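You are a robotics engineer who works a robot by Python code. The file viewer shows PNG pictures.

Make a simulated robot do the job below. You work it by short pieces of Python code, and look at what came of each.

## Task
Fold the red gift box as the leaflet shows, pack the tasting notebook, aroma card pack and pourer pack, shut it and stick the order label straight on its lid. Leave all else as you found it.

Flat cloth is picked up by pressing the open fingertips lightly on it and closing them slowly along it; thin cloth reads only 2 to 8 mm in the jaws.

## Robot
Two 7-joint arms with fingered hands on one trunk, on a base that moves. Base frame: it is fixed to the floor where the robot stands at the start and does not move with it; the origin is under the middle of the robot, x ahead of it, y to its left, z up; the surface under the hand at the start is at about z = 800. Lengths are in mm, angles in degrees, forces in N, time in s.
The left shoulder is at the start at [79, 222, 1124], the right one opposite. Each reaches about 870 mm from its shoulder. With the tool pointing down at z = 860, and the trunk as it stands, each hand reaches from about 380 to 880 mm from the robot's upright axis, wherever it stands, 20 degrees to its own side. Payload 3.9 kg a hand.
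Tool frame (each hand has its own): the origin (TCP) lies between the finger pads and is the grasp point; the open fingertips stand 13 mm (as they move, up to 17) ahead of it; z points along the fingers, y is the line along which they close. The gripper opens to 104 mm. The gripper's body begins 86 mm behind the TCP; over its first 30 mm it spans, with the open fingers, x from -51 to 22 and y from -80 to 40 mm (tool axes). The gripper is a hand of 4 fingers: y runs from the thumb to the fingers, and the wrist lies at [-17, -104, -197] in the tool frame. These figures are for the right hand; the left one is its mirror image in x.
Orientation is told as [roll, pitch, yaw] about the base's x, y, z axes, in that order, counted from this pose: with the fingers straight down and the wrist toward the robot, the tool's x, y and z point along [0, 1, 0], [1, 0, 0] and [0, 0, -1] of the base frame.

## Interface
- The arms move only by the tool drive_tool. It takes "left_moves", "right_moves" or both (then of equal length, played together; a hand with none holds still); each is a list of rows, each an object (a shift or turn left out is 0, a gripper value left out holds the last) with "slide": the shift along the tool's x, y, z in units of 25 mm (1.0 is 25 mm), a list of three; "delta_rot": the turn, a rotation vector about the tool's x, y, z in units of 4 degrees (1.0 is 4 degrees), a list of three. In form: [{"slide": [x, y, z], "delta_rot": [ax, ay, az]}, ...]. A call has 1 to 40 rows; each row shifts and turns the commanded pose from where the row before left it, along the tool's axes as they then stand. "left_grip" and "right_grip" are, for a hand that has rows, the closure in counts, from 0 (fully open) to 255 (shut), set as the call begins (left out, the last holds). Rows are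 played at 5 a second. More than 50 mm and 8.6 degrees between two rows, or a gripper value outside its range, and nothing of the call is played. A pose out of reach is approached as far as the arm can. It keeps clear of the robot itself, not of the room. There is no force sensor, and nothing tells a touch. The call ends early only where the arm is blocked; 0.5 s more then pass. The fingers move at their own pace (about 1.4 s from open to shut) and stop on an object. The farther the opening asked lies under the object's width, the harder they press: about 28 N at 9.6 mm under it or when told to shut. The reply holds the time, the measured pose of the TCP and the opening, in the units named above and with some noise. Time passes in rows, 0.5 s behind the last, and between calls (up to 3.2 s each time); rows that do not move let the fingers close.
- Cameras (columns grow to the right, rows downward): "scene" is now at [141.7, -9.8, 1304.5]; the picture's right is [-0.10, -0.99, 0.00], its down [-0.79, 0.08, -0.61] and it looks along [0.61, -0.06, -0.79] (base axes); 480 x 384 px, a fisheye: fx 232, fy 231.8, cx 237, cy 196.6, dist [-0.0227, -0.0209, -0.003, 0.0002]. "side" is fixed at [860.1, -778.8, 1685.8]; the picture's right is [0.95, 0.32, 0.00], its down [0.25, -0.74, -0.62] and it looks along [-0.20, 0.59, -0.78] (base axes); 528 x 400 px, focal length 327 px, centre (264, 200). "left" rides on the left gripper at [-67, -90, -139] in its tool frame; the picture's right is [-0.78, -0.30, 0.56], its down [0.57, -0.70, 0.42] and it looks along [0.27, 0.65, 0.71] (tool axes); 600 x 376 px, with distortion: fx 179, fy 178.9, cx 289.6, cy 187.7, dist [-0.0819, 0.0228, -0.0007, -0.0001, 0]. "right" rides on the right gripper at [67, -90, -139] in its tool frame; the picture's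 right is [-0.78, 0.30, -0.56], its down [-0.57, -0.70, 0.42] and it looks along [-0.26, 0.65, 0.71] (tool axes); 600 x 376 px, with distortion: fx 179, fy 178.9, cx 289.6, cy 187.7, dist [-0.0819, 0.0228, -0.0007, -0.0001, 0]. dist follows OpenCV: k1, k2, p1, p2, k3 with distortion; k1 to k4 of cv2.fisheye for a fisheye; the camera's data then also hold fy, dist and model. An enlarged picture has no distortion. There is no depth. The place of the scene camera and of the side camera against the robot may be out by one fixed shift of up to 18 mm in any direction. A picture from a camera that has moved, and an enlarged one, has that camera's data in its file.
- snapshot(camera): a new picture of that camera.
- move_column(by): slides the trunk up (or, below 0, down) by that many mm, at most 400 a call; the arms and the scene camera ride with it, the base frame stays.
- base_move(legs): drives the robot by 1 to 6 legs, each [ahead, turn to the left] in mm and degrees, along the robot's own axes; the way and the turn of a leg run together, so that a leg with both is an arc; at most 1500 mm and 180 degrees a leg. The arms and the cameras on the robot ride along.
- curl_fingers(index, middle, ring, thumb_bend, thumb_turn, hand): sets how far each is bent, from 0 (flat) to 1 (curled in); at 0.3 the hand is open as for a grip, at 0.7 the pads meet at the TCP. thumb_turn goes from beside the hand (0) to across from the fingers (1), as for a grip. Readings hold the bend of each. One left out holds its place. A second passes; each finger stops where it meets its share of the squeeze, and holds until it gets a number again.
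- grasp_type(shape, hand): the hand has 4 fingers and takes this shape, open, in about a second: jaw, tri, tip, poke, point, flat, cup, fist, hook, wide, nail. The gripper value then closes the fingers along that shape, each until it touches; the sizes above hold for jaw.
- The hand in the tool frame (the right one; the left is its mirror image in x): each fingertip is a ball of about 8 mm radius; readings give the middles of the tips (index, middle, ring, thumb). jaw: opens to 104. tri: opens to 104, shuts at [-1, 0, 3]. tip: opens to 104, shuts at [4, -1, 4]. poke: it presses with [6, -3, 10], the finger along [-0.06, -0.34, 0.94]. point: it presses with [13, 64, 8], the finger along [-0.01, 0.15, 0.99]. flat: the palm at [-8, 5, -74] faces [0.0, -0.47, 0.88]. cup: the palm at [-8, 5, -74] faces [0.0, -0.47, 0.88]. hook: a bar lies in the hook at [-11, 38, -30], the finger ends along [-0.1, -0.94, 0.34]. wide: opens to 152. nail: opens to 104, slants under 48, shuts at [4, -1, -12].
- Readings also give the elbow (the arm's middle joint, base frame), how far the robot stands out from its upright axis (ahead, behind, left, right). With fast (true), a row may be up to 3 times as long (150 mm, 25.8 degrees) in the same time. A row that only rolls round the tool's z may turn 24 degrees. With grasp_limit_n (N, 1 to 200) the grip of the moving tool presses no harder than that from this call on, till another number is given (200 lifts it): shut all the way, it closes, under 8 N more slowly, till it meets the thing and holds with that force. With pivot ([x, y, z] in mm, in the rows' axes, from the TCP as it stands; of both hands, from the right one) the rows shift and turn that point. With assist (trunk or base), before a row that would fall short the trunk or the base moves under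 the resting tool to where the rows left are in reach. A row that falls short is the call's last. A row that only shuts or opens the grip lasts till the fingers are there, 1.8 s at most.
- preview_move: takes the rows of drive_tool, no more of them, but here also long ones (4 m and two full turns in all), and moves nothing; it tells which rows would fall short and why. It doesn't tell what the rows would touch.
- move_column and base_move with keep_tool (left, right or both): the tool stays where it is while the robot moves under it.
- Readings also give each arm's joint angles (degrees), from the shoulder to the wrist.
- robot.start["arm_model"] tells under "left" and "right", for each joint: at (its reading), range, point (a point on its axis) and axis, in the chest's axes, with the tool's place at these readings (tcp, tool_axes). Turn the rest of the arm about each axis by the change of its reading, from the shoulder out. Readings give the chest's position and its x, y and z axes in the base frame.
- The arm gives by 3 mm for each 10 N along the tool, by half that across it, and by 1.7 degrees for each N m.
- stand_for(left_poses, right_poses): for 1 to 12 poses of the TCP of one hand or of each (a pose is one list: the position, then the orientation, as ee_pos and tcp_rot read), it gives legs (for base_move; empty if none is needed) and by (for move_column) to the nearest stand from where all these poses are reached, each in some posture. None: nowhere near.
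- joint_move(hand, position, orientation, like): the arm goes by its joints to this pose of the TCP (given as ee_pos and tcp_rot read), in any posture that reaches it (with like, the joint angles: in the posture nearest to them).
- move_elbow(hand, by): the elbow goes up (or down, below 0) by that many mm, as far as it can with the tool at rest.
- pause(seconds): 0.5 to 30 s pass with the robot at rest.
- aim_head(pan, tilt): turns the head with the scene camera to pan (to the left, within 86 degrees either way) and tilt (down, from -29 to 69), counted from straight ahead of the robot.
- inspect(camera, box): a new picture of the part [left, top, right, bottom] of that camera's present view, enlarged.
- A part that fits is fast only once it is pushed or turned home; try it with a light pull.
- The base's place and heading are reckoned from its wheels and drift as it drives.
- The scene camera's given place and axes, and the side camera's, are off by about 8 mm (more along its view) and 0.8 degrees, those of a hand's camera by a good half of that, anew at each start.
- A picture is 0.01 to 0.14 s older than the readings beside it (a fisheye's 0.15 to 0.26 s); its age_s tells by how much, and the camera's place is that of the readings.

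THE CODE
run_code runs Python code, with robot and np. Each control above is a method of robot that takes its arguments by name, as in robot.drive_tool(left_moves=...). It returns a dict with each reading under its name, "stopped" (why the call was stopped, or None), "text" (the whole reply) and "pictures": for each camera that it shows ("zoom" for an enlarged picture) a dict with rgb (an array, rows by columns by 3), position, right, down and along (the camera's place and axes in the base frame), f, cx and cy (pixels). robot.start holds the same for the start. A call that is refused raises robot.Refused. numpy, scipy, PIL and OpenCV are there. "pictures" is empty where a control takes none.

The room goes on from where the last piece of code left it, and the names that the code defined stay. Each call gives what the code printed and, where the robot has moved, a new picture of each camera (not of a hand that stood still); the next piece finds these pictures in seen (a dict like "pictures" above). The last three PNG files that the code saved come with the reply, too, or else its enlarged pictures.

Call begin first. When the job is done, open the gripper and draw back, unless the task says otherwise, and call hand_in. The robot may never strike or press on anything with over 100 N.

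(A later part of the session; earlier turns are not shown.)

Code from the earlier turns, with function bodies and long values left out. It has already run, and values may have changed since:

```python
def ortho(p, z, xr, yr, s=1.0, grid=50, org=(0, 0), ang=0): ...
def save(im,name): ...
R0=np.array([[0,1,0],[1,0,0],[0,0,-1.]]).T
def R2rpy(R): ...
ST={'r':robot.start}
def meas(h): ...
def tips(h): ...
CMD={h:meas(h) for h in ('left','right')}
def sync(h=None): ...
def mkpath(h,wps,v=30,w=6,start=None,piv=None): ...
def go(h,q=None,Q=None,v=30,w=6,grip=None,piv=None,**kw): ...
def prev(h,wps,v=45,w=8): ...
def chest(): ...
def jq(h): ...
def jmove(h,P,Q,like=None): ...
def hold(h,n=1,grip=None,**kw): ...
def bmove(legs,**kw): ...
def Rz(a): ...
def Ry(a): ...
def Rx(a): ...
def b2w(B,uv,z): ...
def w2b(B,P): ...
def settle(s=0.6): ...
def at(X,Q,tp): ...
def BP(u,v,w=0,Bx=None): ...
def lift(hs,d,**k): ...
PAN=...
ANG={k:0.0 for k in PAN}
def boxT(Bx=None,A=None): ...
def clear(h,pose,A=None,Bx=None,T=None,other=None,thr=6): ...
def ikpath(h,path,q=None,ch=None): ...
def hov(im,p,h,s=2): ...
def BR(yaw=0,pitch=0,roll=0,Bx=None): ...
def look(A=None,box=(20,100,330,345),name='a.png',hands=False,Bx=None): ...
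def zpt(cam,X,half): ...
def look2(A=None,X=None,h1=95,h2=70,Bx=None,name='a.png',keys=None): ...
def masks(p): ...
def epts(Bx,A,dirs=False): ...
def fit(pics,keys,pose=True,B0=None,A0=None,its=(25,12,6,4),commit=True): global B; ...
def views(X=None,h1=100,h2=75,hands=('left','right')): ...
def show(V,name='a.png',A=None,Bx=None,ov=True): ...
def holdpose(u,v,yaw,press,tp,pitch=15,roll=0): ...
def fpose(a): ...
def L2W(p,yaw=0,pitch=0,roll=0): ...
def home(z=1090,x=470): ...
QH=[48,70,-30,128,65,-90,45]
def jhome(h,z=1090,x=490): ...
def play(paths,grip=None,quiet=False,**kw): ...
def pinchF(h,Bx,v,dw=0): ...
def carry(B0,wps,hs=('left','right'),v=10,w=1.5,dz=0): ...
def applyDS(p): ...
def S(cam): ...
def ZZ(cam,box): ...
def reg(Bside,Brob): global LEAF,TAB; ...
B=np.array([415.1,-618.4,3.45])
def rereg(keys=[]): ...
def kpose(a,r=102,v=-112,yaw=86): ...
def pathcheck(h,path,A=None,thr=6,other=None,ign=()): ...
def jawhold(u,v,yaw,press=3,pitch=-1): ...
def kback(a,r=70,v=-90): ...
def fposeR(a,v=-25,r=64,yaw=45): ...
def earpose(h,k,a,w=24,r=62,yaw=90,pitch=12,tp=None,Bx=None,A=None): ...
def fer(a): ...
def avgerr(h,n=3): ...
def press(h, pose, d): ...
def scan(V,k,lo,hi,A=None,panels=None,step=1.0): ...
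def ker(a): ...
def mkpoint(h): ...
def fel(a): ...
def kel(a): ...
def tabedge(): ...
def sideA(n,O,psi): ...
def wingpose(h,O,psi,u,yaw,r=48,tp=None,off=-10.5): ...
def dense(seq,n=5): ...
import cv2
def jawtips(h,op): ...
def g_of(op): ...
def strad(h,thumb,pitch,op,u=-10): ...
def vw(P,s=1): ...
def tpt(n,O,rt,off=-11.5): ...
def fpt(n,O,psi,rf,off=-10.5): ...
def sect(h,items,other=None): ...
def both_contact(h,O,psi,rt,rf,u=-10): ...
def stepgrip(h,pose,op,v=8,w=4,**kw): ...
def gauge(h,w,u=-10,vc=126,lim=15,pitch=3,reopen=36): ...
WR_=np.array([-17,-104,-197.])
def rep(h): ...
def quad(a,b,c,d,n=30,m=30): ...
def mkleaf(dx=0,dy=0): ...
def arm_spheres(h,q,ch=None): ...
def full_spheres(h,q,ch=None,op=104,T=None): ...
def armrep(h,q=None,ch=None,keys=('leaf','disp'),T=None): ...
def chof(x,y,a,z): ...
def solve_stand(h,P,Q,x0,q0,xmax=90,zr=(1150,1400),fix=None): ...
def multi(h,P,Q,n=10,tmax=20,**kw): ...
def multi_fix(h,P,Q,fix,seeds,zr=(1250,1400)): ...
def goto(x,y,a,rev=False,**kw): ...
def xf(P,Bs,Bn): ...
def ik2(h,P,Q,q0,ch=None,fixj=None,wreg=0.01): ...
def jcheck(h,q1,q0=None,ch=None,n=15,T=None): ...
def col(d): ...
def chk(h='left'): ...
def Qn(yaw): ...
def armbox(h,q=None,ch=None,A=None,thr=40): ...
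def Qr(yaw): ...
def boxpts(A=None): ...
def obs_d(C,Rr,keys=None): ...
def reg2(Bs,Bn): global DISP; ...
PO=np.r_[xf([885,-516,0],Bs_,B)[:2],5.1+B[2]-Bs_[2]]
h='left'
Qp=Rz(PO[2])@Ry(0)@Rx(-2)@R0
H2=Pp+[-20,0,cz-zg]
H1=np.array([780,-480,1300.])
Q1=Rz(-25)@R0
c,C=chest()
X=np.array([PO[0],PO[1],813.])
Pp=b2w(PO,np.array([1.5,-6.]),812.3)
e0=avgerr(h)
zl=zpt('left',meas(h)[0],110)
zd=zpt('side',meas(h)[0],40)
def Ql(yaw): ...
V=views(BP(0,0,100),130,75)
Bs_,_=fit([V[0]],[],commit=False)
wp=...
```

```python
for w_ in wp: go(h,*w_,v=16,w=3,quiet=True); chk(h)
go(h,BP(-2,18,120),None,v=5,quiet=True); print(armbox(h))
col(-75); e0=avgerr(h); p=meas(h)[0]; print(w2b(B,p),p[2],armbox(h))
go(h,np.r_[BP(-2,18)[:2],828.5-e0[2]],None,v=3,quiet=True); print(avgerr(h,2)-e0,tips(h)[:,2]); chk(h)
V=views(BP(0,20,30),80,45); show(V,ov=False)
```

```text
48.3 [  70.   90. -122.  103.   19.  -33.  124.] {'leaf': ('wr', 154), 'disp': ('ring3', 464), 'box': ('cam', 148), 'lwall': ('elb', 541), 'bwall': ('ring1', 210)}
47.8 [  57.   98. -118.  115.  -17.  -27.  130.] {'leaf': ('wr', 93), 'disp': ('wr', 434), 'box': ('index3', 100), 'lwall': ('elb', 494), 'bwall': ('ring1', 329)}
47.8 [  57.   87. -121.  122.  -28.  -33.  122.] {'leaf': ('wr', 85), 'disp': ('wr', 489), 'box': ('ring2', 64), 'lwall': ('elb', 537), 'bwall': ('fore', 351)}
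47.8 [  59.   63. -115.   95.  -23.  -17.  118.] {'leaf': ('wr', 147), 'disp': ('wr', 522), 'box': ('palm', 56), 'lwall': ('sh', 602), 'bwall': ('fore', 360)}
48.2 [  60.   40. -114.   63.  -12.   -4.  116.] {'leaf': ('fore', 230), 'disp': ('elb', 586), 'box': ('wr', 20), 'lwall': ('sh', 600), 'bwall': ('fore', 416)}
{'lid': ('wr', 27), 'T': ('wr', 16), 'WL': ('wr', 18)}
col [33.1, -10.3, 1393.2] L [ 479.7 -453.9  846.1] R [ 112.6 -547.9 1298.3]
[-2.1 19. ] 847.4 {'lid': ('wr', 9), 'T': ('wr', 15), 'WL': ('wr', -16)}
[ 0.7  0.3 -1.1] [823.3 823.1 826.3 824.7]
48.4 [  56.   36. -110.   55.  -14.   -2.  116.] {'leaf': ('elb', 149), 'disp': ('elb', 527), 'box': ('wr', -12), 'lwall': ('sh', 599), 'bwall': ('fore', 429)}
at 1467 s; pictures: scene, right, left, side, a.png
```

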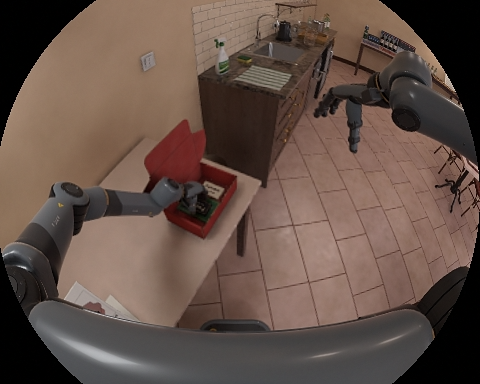

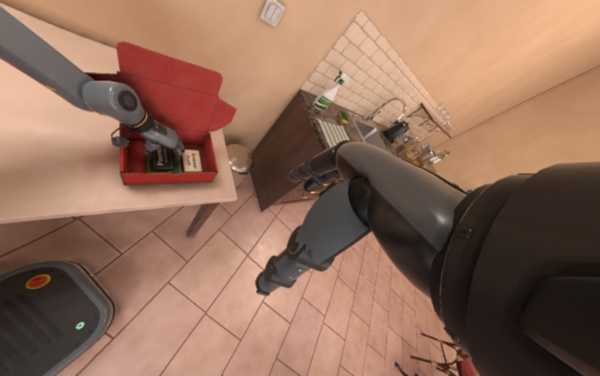

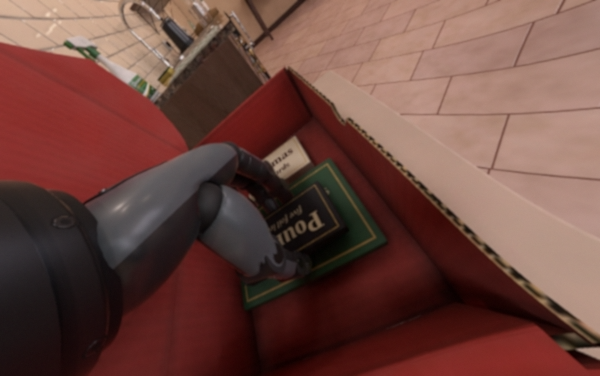

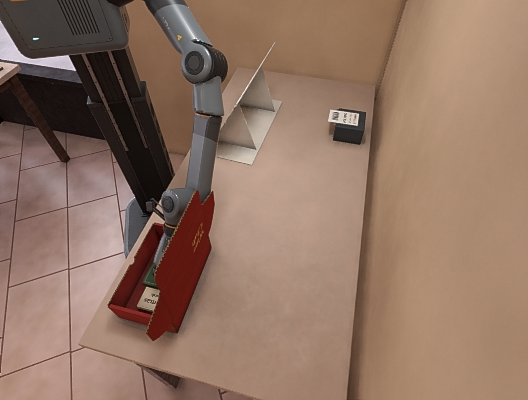

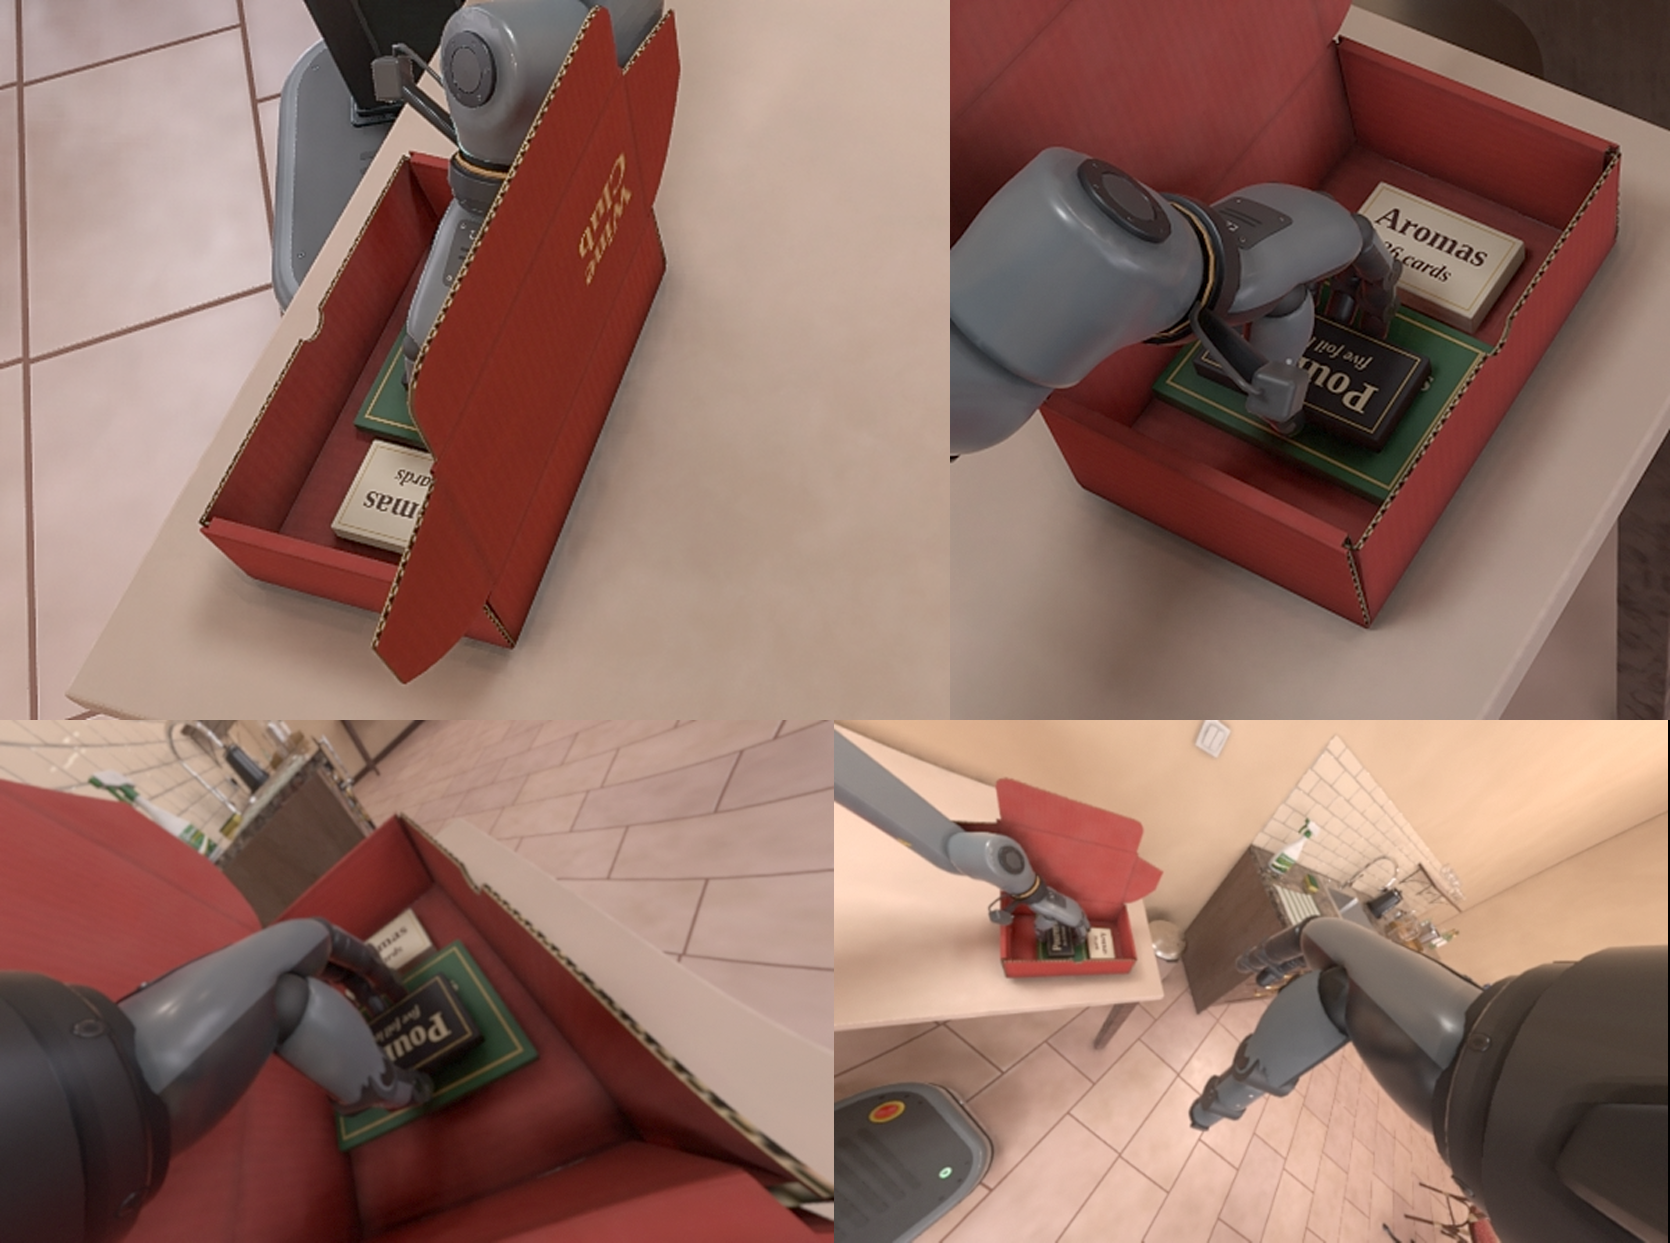

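```python
lift([h],-2,v=1); print(avgerr(h,2)-e0)
hold(h,3,grip=g_of(68)); settle(.5)
go(h,BP(-8,18,45),None,v=5,quiet=True); go(h,BP(-20,18,60),None,v=6,quiet=True); print(armbox(h))
col(80); go(h,BP(-70,120,200),BR(-70,0),v=20,quiet=True)
col(5) if False else None
P_,Q_=L2W([500,240,1300],-20); path=mkpath(h,[(BP(-110,150,330),BR(-70,0)),(P_,Q_)],v=25); prev(h,[(BP(-110,150,330),BR(-70,0)),(P_,Q_)]); pathcheck(h,path,thr=40)
V=views(BP(0,0,60),110,60); fit(V[:2],['K','WL','WR'],commit=False); show(V)
```

```text
[ 0.1 -0.7  1. ]
{'lid': ('wr', 23), 'T': ('wr', 27), 'WL': ('wr', 0)}
col [32.4, -10.0, 1473.5] L [ 459.  -456.8  942.5] R [ 112.9 -548.  1378.3]
every row is in reach
left fingertips at the last pose, as now bent (base frame): [[496.0, -352.0, 1295.0], [517.0, -347.0, 1295.0], [539.0, -343.0, 1298.0], [489.0, -266.0, 1296.0]]
left n 15 {}
B [482.4, -473.6, 5.1] {'K': (87.3, 0.1), 'WL': (-0.4, 0.4), 'WR': (2.0, 0.4)} n [282, 192] med 0.65
at 1478 s; pictures: scene, right, left, side, a.png
```

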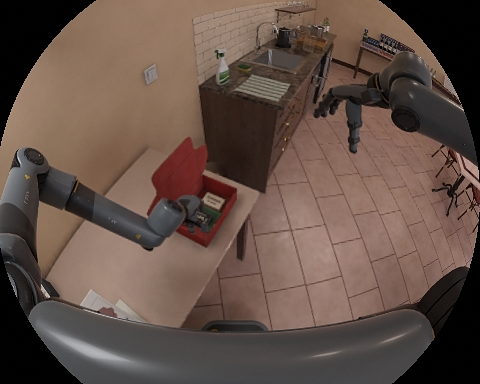

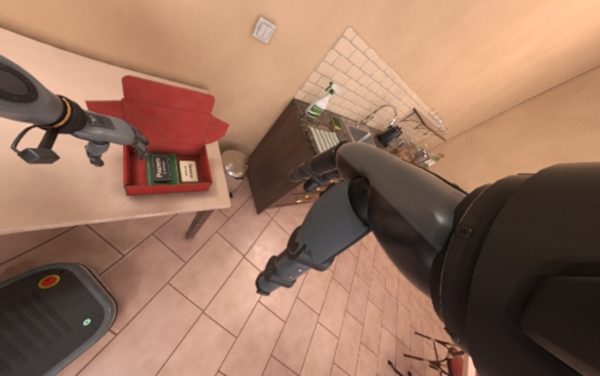

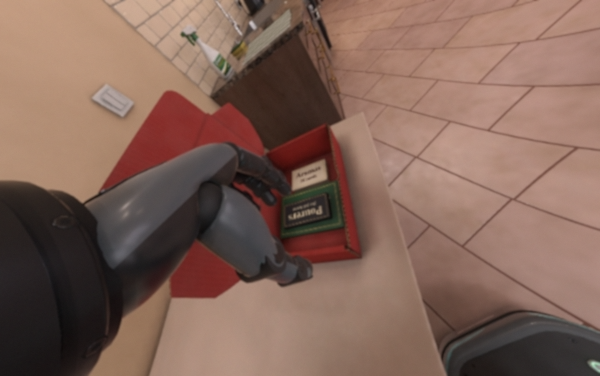

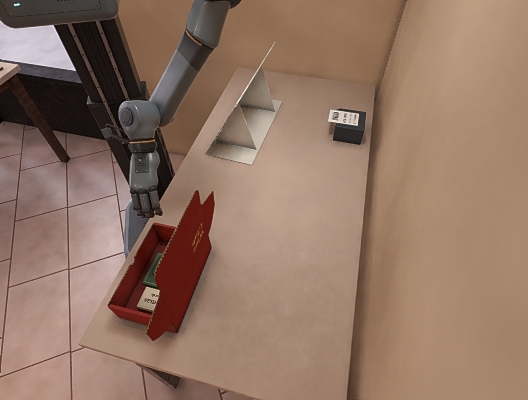

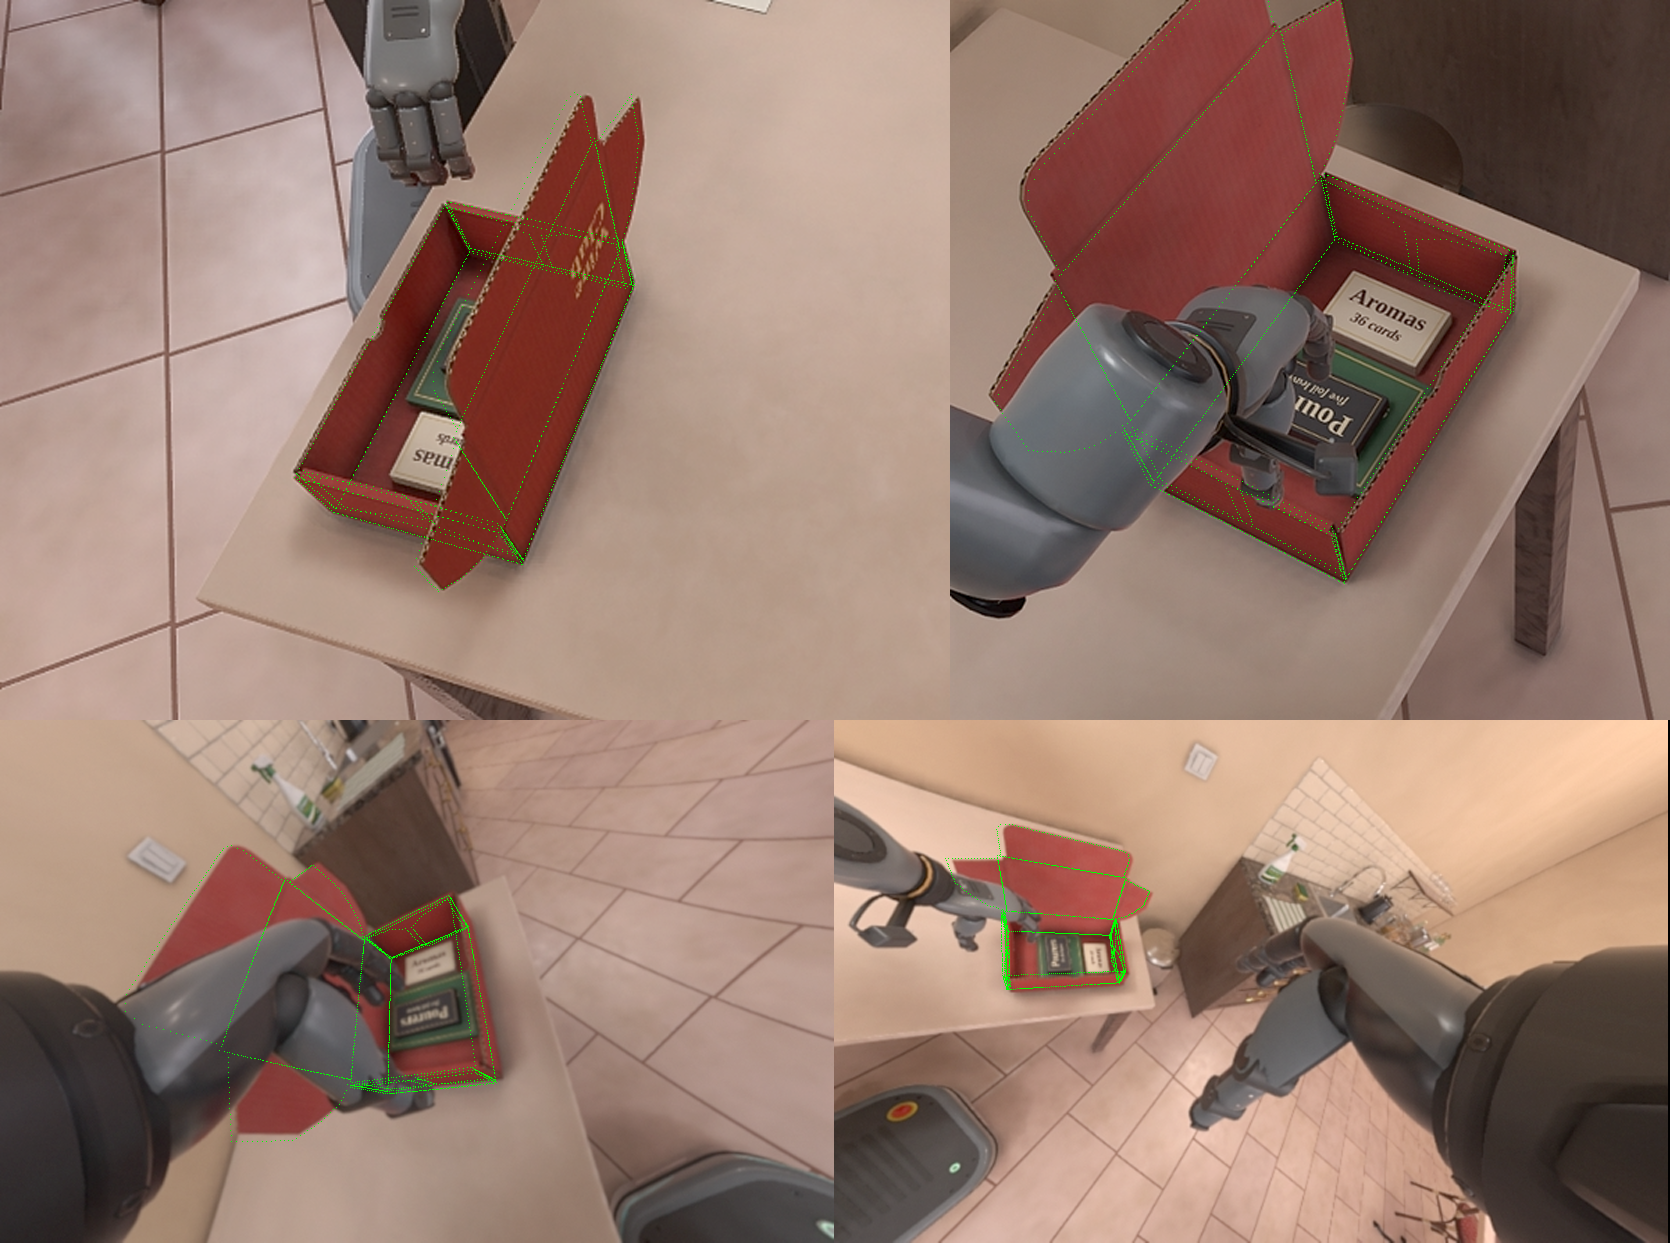

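```python
play({h:path}); 
B[:]=[482.4,-473.6,5.1]; ANG.update(K=87.5)
print(PAN['WL'],PAN['T'],PAN['lid'],PAN['K'],sep='\n')
t=BP(-490,0); legs=goto(t[0],t[1],B[2]); bmove(legs[:1]); legs=goto(t[0],t[1],B[2]); bmove(legs); settle(.5); sync()
print(jq('left'),jq('right'),meas('left')[0],meas('right')[0])
V=views(BP(0,0,100),130,75)
Bs_,_=fit([V[0]],['K'],commit=False); fit(V[1:2],[],commit=True); reg2(Bs_,B.copy()); V[0]=zpt('side',BP(0,0,100),130); fit(V[:2],['K','F','lid']); show(V)
```

```text
left pos [ 499.  -309.8 1295.1] rpy [ -0.2  -0.4 -78.4] err [ 1.2 -0.1 -4.9] rot err [-0.4  0.1 -0.2]
('lid', (0, 120), (1, 0, 0), [(166, 120), (169, 134), (179, 152), (203, 172), (236, 190.5), (295, 190.5), (319.5, 120)])
('lid', (326.5, 0), (0, -1, 0), [(326.5, -114.5), (326.5, 114.5), (384, 114), (396, 108), (401, 96), (401, -96), (396, -108), (384, -114)])
('K', (163, 0), (0, -1, 0), [(163, -120), (163, 120), (326.5, 120), (326.5, -120)])
('base', (83.0, 0), (0, -1, 0), [(83.0, -127), (83.0, 127), (163, 127), (163, -127)])
[[0, -35.86536435096707], [507.23449809221074, 0], [0, 99.16536435096708]]
[33.6, -10.0, -93.6] [579.0, 242.0, 566.0, 559.0]
[[0, -0.8265517516408352], [508.6755376008466, 0], [0, 99.5265517516408]]
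[-3.3, -513.2, 5.6] [579.0, 242.0, 567.0, 558.0]
[ 114.2  103.7 -124.4  139.6   65.5  -39.    47.7] [ 139.3  103.4 -132.3  139.1   83.4  -48.6   42.5] [ 474.4 -232.  1295.2] [ 513.5 -684.  1377.9]
B [482.1, -473.0, 5.4] {'K': (86.9, 0.1)} n [285] med 0.45
B [480.1, -487.0, 4.5] {} n [289] med 0.60
B [480.1, -486.8, 4.4] {'K': (87.7, 0.2), 'F': (88.9, 0.2), 'lid': (-0.9, 0.2)} n [290, 292] med 0.59
at 1492 s; pictures: scene, right, left, side, a.png
```

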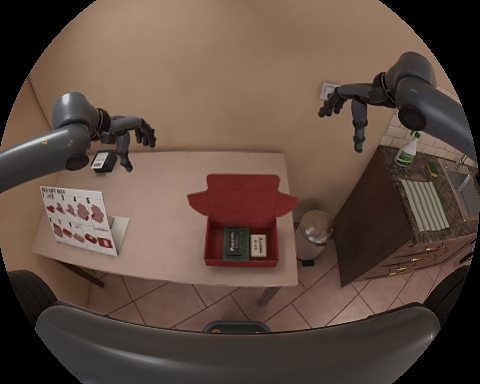

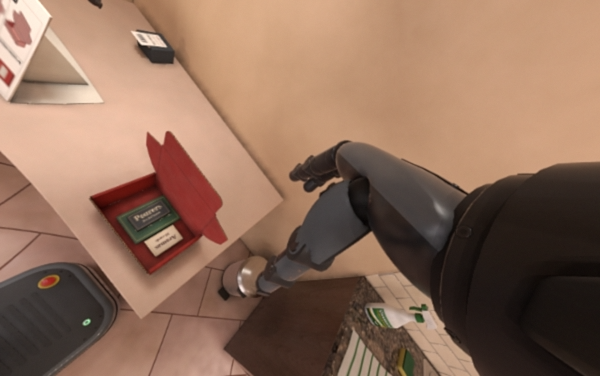

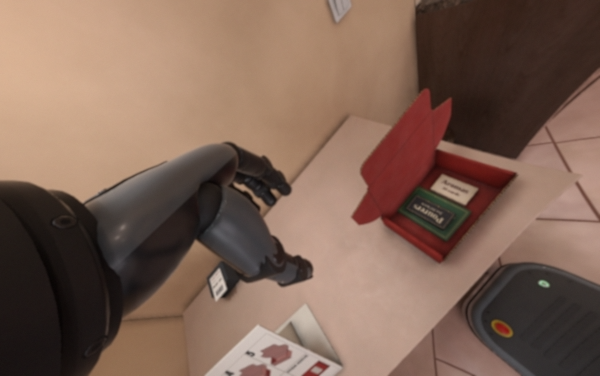

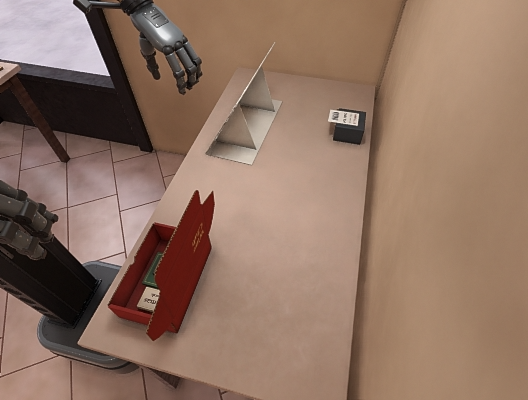

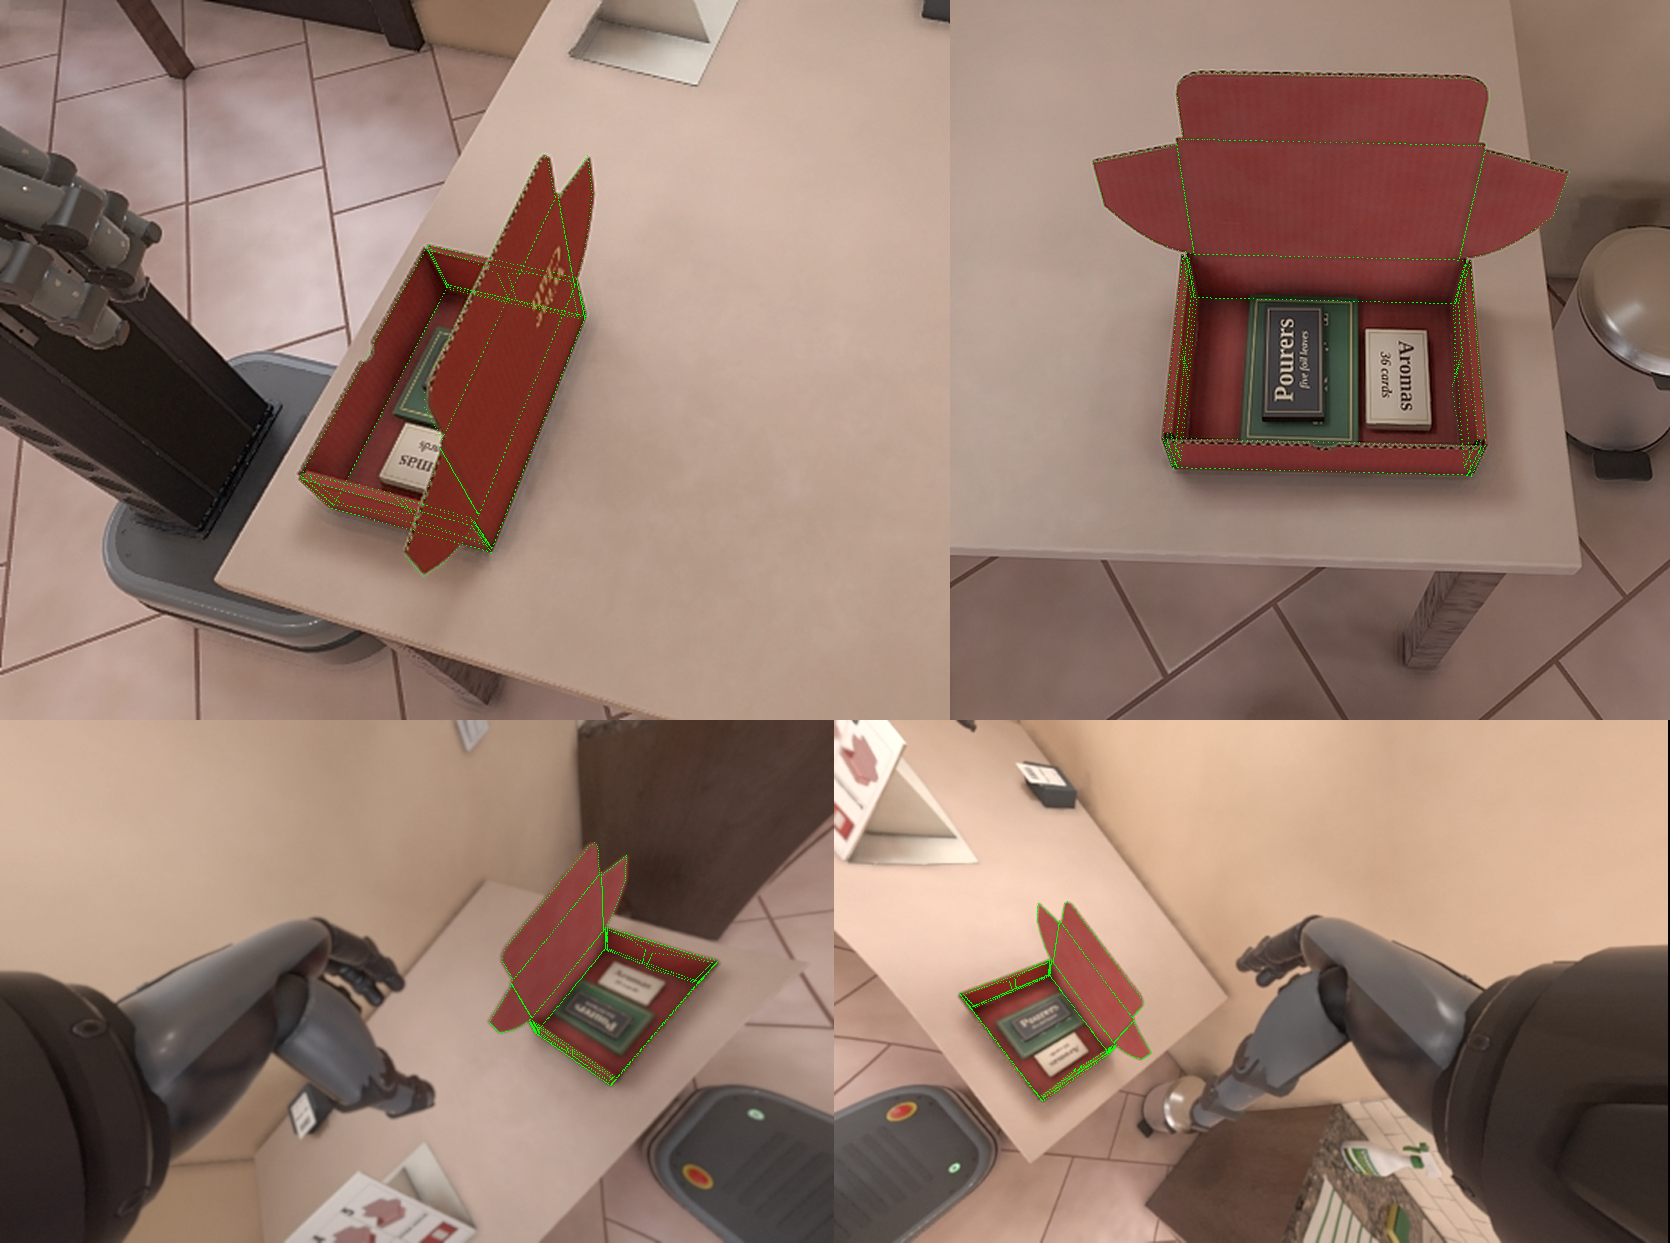

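```python
for k in ('left','right'):
    P_,Q_=L2W([500,230 if k=='left' else -230,1330],-15 if k=='left' else 15)
    q,e=ik2(k,P_,Q_,QH); print(q.round(0),e); jcheck(k,q)
def wpinch(h,W,s=124,r=30,pitch=12,roll=6,off=-4.5,A=None):
    n='WL' if h=='left' else 'WR'; sg=1 if h=='left' else -1
    a=dict(A or {}); a[n]=W; Tk=boxT(None,a)[n]
    Ql=np.array([[0,1,0],[0,0,-1],[-1,0,0.]]).T   # tool axes in wing frame
    Ql=Ql@Rx(pitch)@Ry(sg*roll)
    Qw=Tk[:3,:3]@Ql
    X=(Tk@np.array([163+s,sg*(120+r),-0.5,1]))[:3]
    return at(X,Qw,[0,off+0.5,3.5]),Qw
for k in ('left','right'):
    for pr in ((0,0),(12,6),(-12,6),(12,-6)):
        p,Qw=wpinch(k,0,pitch=pr[0],roll=pr[1]); wr=p+Qw@(WR_*[-1 if k=='left' else 1,1,1]); print(k,pr,R2rpy(Qw).round(0),w2b(B,wr).round(0),round(wr[2]-801.5))
```

```text
[ 18.  72.  -8. 138.  62. -80.  40.] 0.0023350997774527526
{'leaf': ('ring3', 321, np.float64(0.0)), 'disp': ('ring3', 668, np.float64(0.0)), 'box': ('middle3', 179, np.float64(0.43)), 'lwall': ('elb', 630, np.float64(1.0)), 'bwall': ('ring2', 443, np.float64(0.21))} tcp box [ 472. -307. 1293.] [ 484. -233. 1330.]
[ 20.  73. -10. 138.  62. -79.  41.] 0.00230464457385652
{'leaf': ('index3', 637, np.float64(0.64)), 'disp': ('index3', 963, np.float64(0.64)), 'box': ('middle3', 200, np.float64(0.64)), 'lwall': ('index1', 1279, np.float64(0.64)), 'bwall': ('ring2', 440, np.float64(0.21))} tcp box [ 510. -693. 1330.] [ 518. -621. 1380.]
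left (0, 0) [0. 3. 4.] [  5. 167.] 409
left (12, 6) [ 6. 15.  4.] [ 49. 146.] 424
left (-12, 6) [ 6. -9.  4.] [-36. 146.] 387
left (12, -6) [-6. 15.  4.] [ 49. 188.] 421
right (0, 0) [0. 3. 4.] [   5. -167.] 409
right (12, 6) [-6. 15.  4.] [  49. -146.] 424
right (-12, 6) [-6. -9.  4.] [ -36. -146.] 387
right (12, -6) [ 6. 15.  4.] [  49. -188.] 421
at 1492 s; pictures: none, as the robot has not moved
```

```python
for k in ('left','right'):
    P_,Q_=L2W([500,230 if k=='left' else -230,1330],-15 if k=='left' else 15)
    q,e=ik2(k,P_,Q_,QH); jmove(k,P_,Q_,q)
col(-100)
for k in ('left','right'):
    n='WL' if k=='left' else 'WR'
    for W in (0,30,60,80,100):
        print(k,W,clear(k,wpinch(k,W,roll=-6),A={n:W},T=jawtips(k,3),thr=14))
k='right'; p,Qw=wpinch(k,0,roll=-6)
prev(k,[(p+[0,0,90],Qw)]+[wpinch(k,W,roll=-6) for W in range(0,101,20)])
k='left'; p,Qw=wpinch(k,0,roll=-6)
prev(k,[(p+[0,0,90],Qw)]+[wpinch(k,W,roll=-6) for W in range(0,101,20)])
for k,v in (('left',70),('right',-70)):
    p,Qf=pinchF(k,B,v); prev(k,[(p+[0,0,100],Qf),(p,Qf)])
```

```text
left pos [ 471.1 -234.9 1328.6] rpy [ 0.   0.  -9.5] err [-0.8  0.6 -1.4] rot err [ 0.   0.  -0.1]
[ 17.9  72.6  -7.5 138.   62.7 -80.   39.8]
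right pos [ 517.3 -694.3 1330.6] rpy [-0.2  0.  20.8] err [ 0.5 -1.   0.6] rot err [-0.2 -0.1  0.2]
[ 20.1  74.  -10.  137.9  63.  -78.8  40.8]
col [-2.9, -513.5, 1369.2] L [ 471.6 -235.7 1229.3] R [ 516.8 -692.3 1230.5]
left 0 ['WL:thumb2 -3']
left 30 ['WL:thumb2 -3']
left 60 ['WL:thumb2 -3']
left 80 ['WL:thumb2 -3']
left 100 ['T:thumb1 12', 'WL:thumb2 -3']
right 0 ['WR:thumb2 -3']
right 30 ['WR:thumb2 -3']
right 60 ['WR:thumb2 -3']
right 80 ['WR:thumb2 -3']
right 100 ['T:thumb1 12', 'WR:thumb2 -3']
every row is in reach
right fingertips at the last pose, as now bent (base frame): [[557.0, -660.0, 995.0], [534.0, -658.0, 993.0], [510.0, -656.0, 995.0], [558.0, -544.0, 1021.0]]
every row is in reach
left fingertips at the last pose, as now bent (base frame): [[533.0, -320.0, 999.0], [512.0, -326.0, 998.0], [491.0, -332.0, 999.0], [544.0, -403.0, 1016.0]]
every row is in reach
left fingertips at the last pose, as now bent (base frame): [[434.0, -431.0, 849.0], [432.0, -409.0, 849.0], [430.0, -387.0, 852.0], [348.0, -426.0, 848.0]]
every row is in reach
right fingertips at the last pose, as now bent (base frame): [[459.0, -546.0, 850.0], [462.0, -569.0, 849.0], [463.0, -593.0, 851.0], [341.0, -567.0, 849.0]]
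at 1502 s; pictures: scene, right, left, side
```

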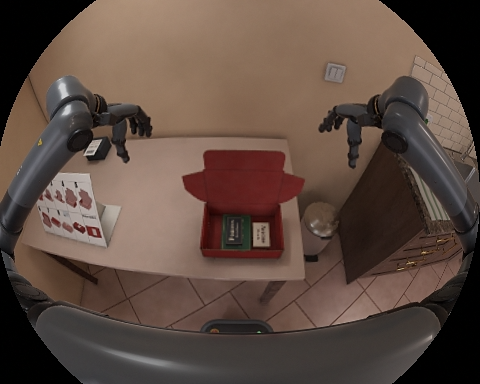

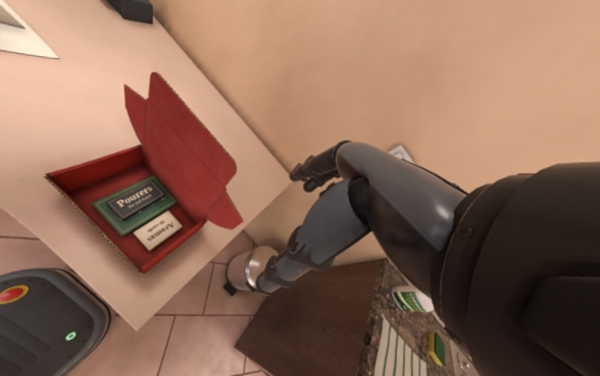

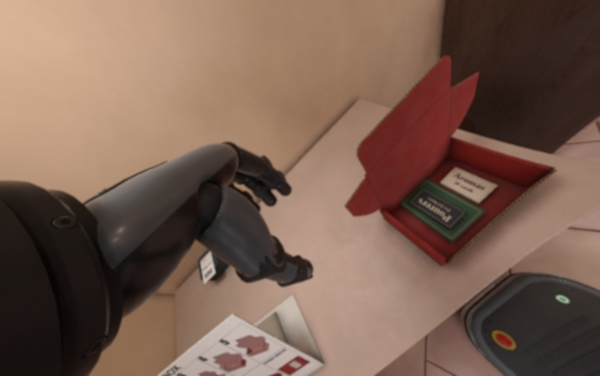

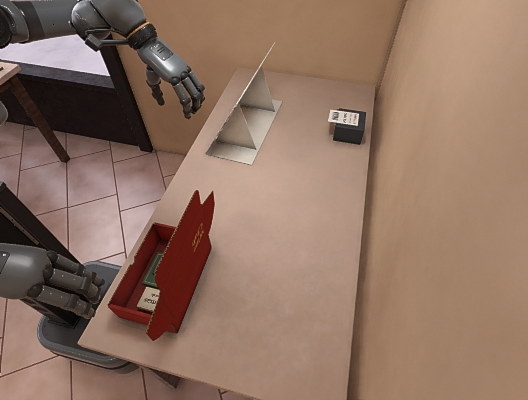

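```python
play({k:[CMD[k]]*3 for k in ('left','right')},grip={'left':g_of(30),'right':g_of(30)},quiet=True)
pf,Qf=pinchF('left',B,70); pf=pf+Qf[:,1]*4
pw,Qw=wpinch('right',0,roll=-6)
paths={'left':mkpath('left',[(pf+[0,0,110],Qf)],v=25),'right':mkpath('right',[(pw+[0,0,90],Qw)],v=25)}
for k in paths: pathcheck(k,paths[k],thr=15)
play(paths)
paths={'left':mkpath('left',[(pf,Qf)],v=12),'right':mkpath('right',[(pw,Qw)],v=10)}
for k in paths: pathcheck(k,paths[k],thr=5)
play(paths); settle(.5)
V=views(BP(40,-60,150),110,60); show(V)
```

```text
left n 14 {}
right n 7 {}
left pos [ 395.  -421.3  962.1] rpy [ 0.2 -1.2  4.4] err [0.7 1.9 0.5] rot err [ 0.2 -0.1  0. ]
right pos [ 589.4 -630.7 1096.8] rpy [ 6.1 15.2  4.3] err [-0.1 -1.5 -0.7] rot err [ 0.1  0.1 -0.1]
left n 10 {}
right n 9 {}
left pos [ 394.1 -423.5  852. ] rpy [ 0.1 -1.2  4.4] err [-0.2 -0.3  0.4] rot err [ 0.1 -0.1  0. ]
right pos [ 590.1 -629.2 1006.8] rpy [ 6.1 15.2  4.3] err [ 0.6  0.  -0.7] rot err [ 0.1  0.1 -0.1]
at 1511 s; pictures: scene, right, left, side, a.png
```

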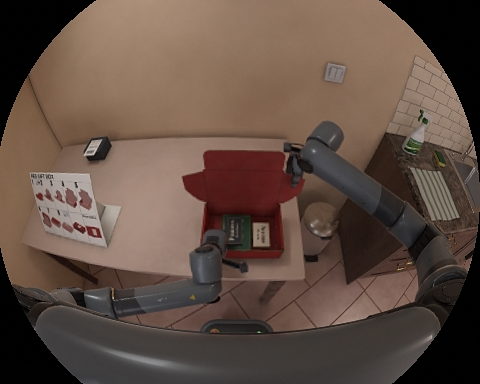

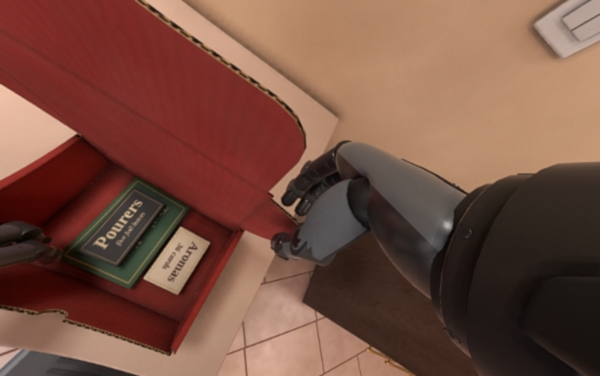

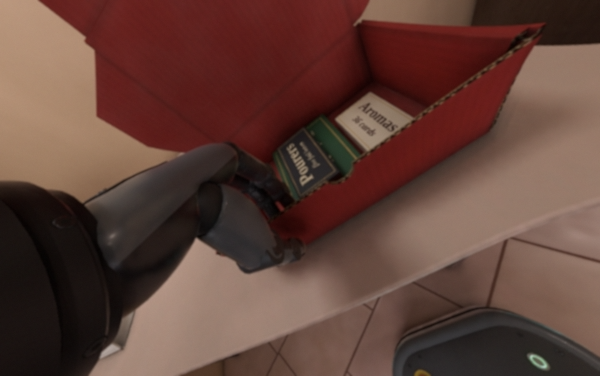

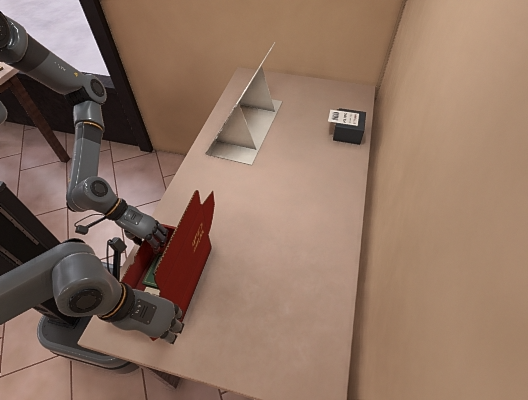

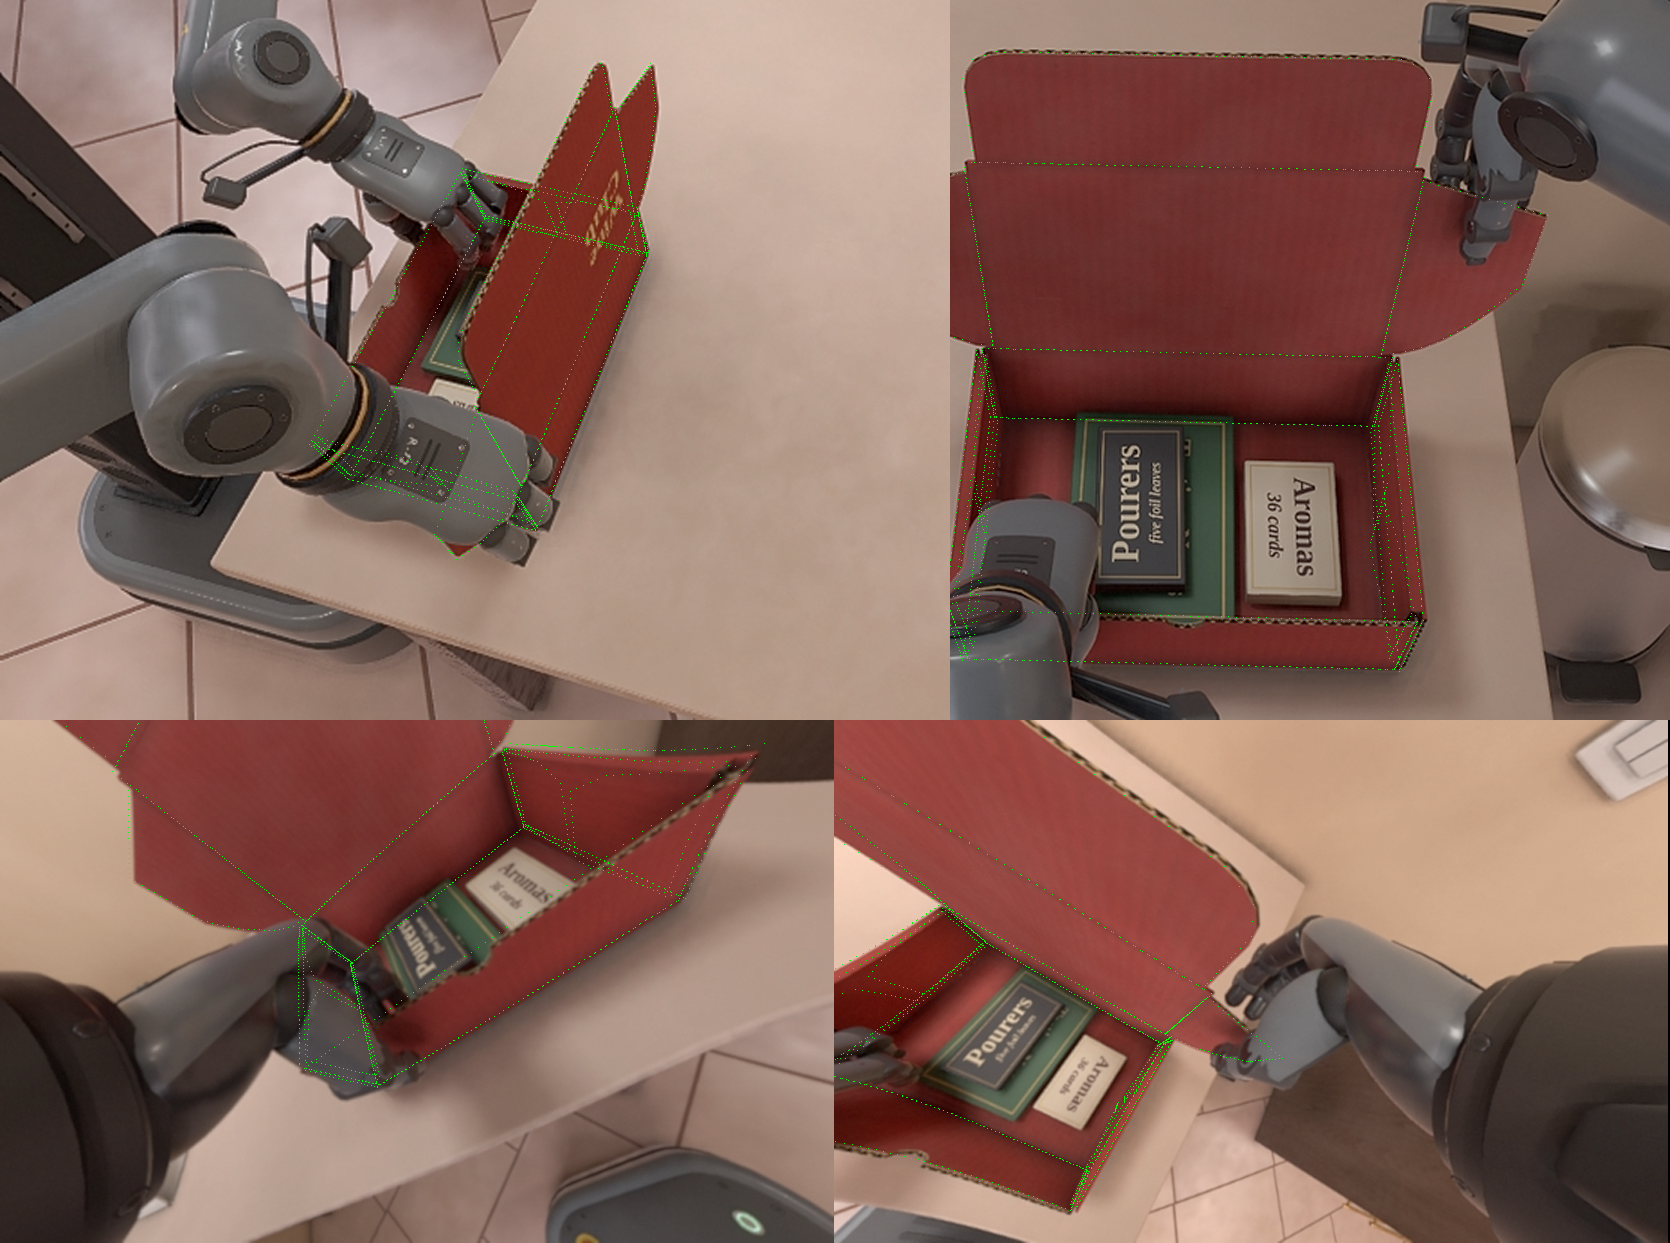

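```python
hold('left',4,grip=255,grasp_limit_n=12); hold('right',4,grip=255,grasp_limit_n=25); settle(1.0)
for k in ('left','right'): print(k,ST['r'][k+'_gripper_width'],ST['r'][k+'_fingertips'],avgerr(k))
h='right'
play({h:mkpath(h,[wpinch(h,W,roll=-6) for W in range(5,46,5)],v=8,w=5)}); settle(.5)
print(ST['r'][h+'_gripper_width'],ST['r'][h+'_fingertips'])
V=views(BP(40,-60,150),110,60); show(V,A={'WR':45})
```

```text
left 1.3 [[-7.3, 3.7, 2.6], [11.0, 5.0, 2.3], [30.5, 2.8, 0.1], [1.0, -10.8, 2.1]] [-0.3 -0.4  0.2]
right 0.0 [[6.9, 5.8, 2.6], [-10.6, 4.5, 4.6], [-30.3, 3.3, 0.1], [-0.3, -9.8, 2.4]] [ 0.8  0.2 -1.1]
right pos [ 565.5 -626.8 1008.3] rpy [  3.7  14.  -41.2] err [-0.7 -1.1 -0.5] rot err [-0.1 -0.2 -0.1]
0.0 [[7.0, 3.7, 3.6], [-11.0, 4.1, 2.8], [-30.3, 3.3, 0.1], [-0.3, -9.8, 2.4]]
at 1522 s; pictures: scene, right, left, side, a.png
```

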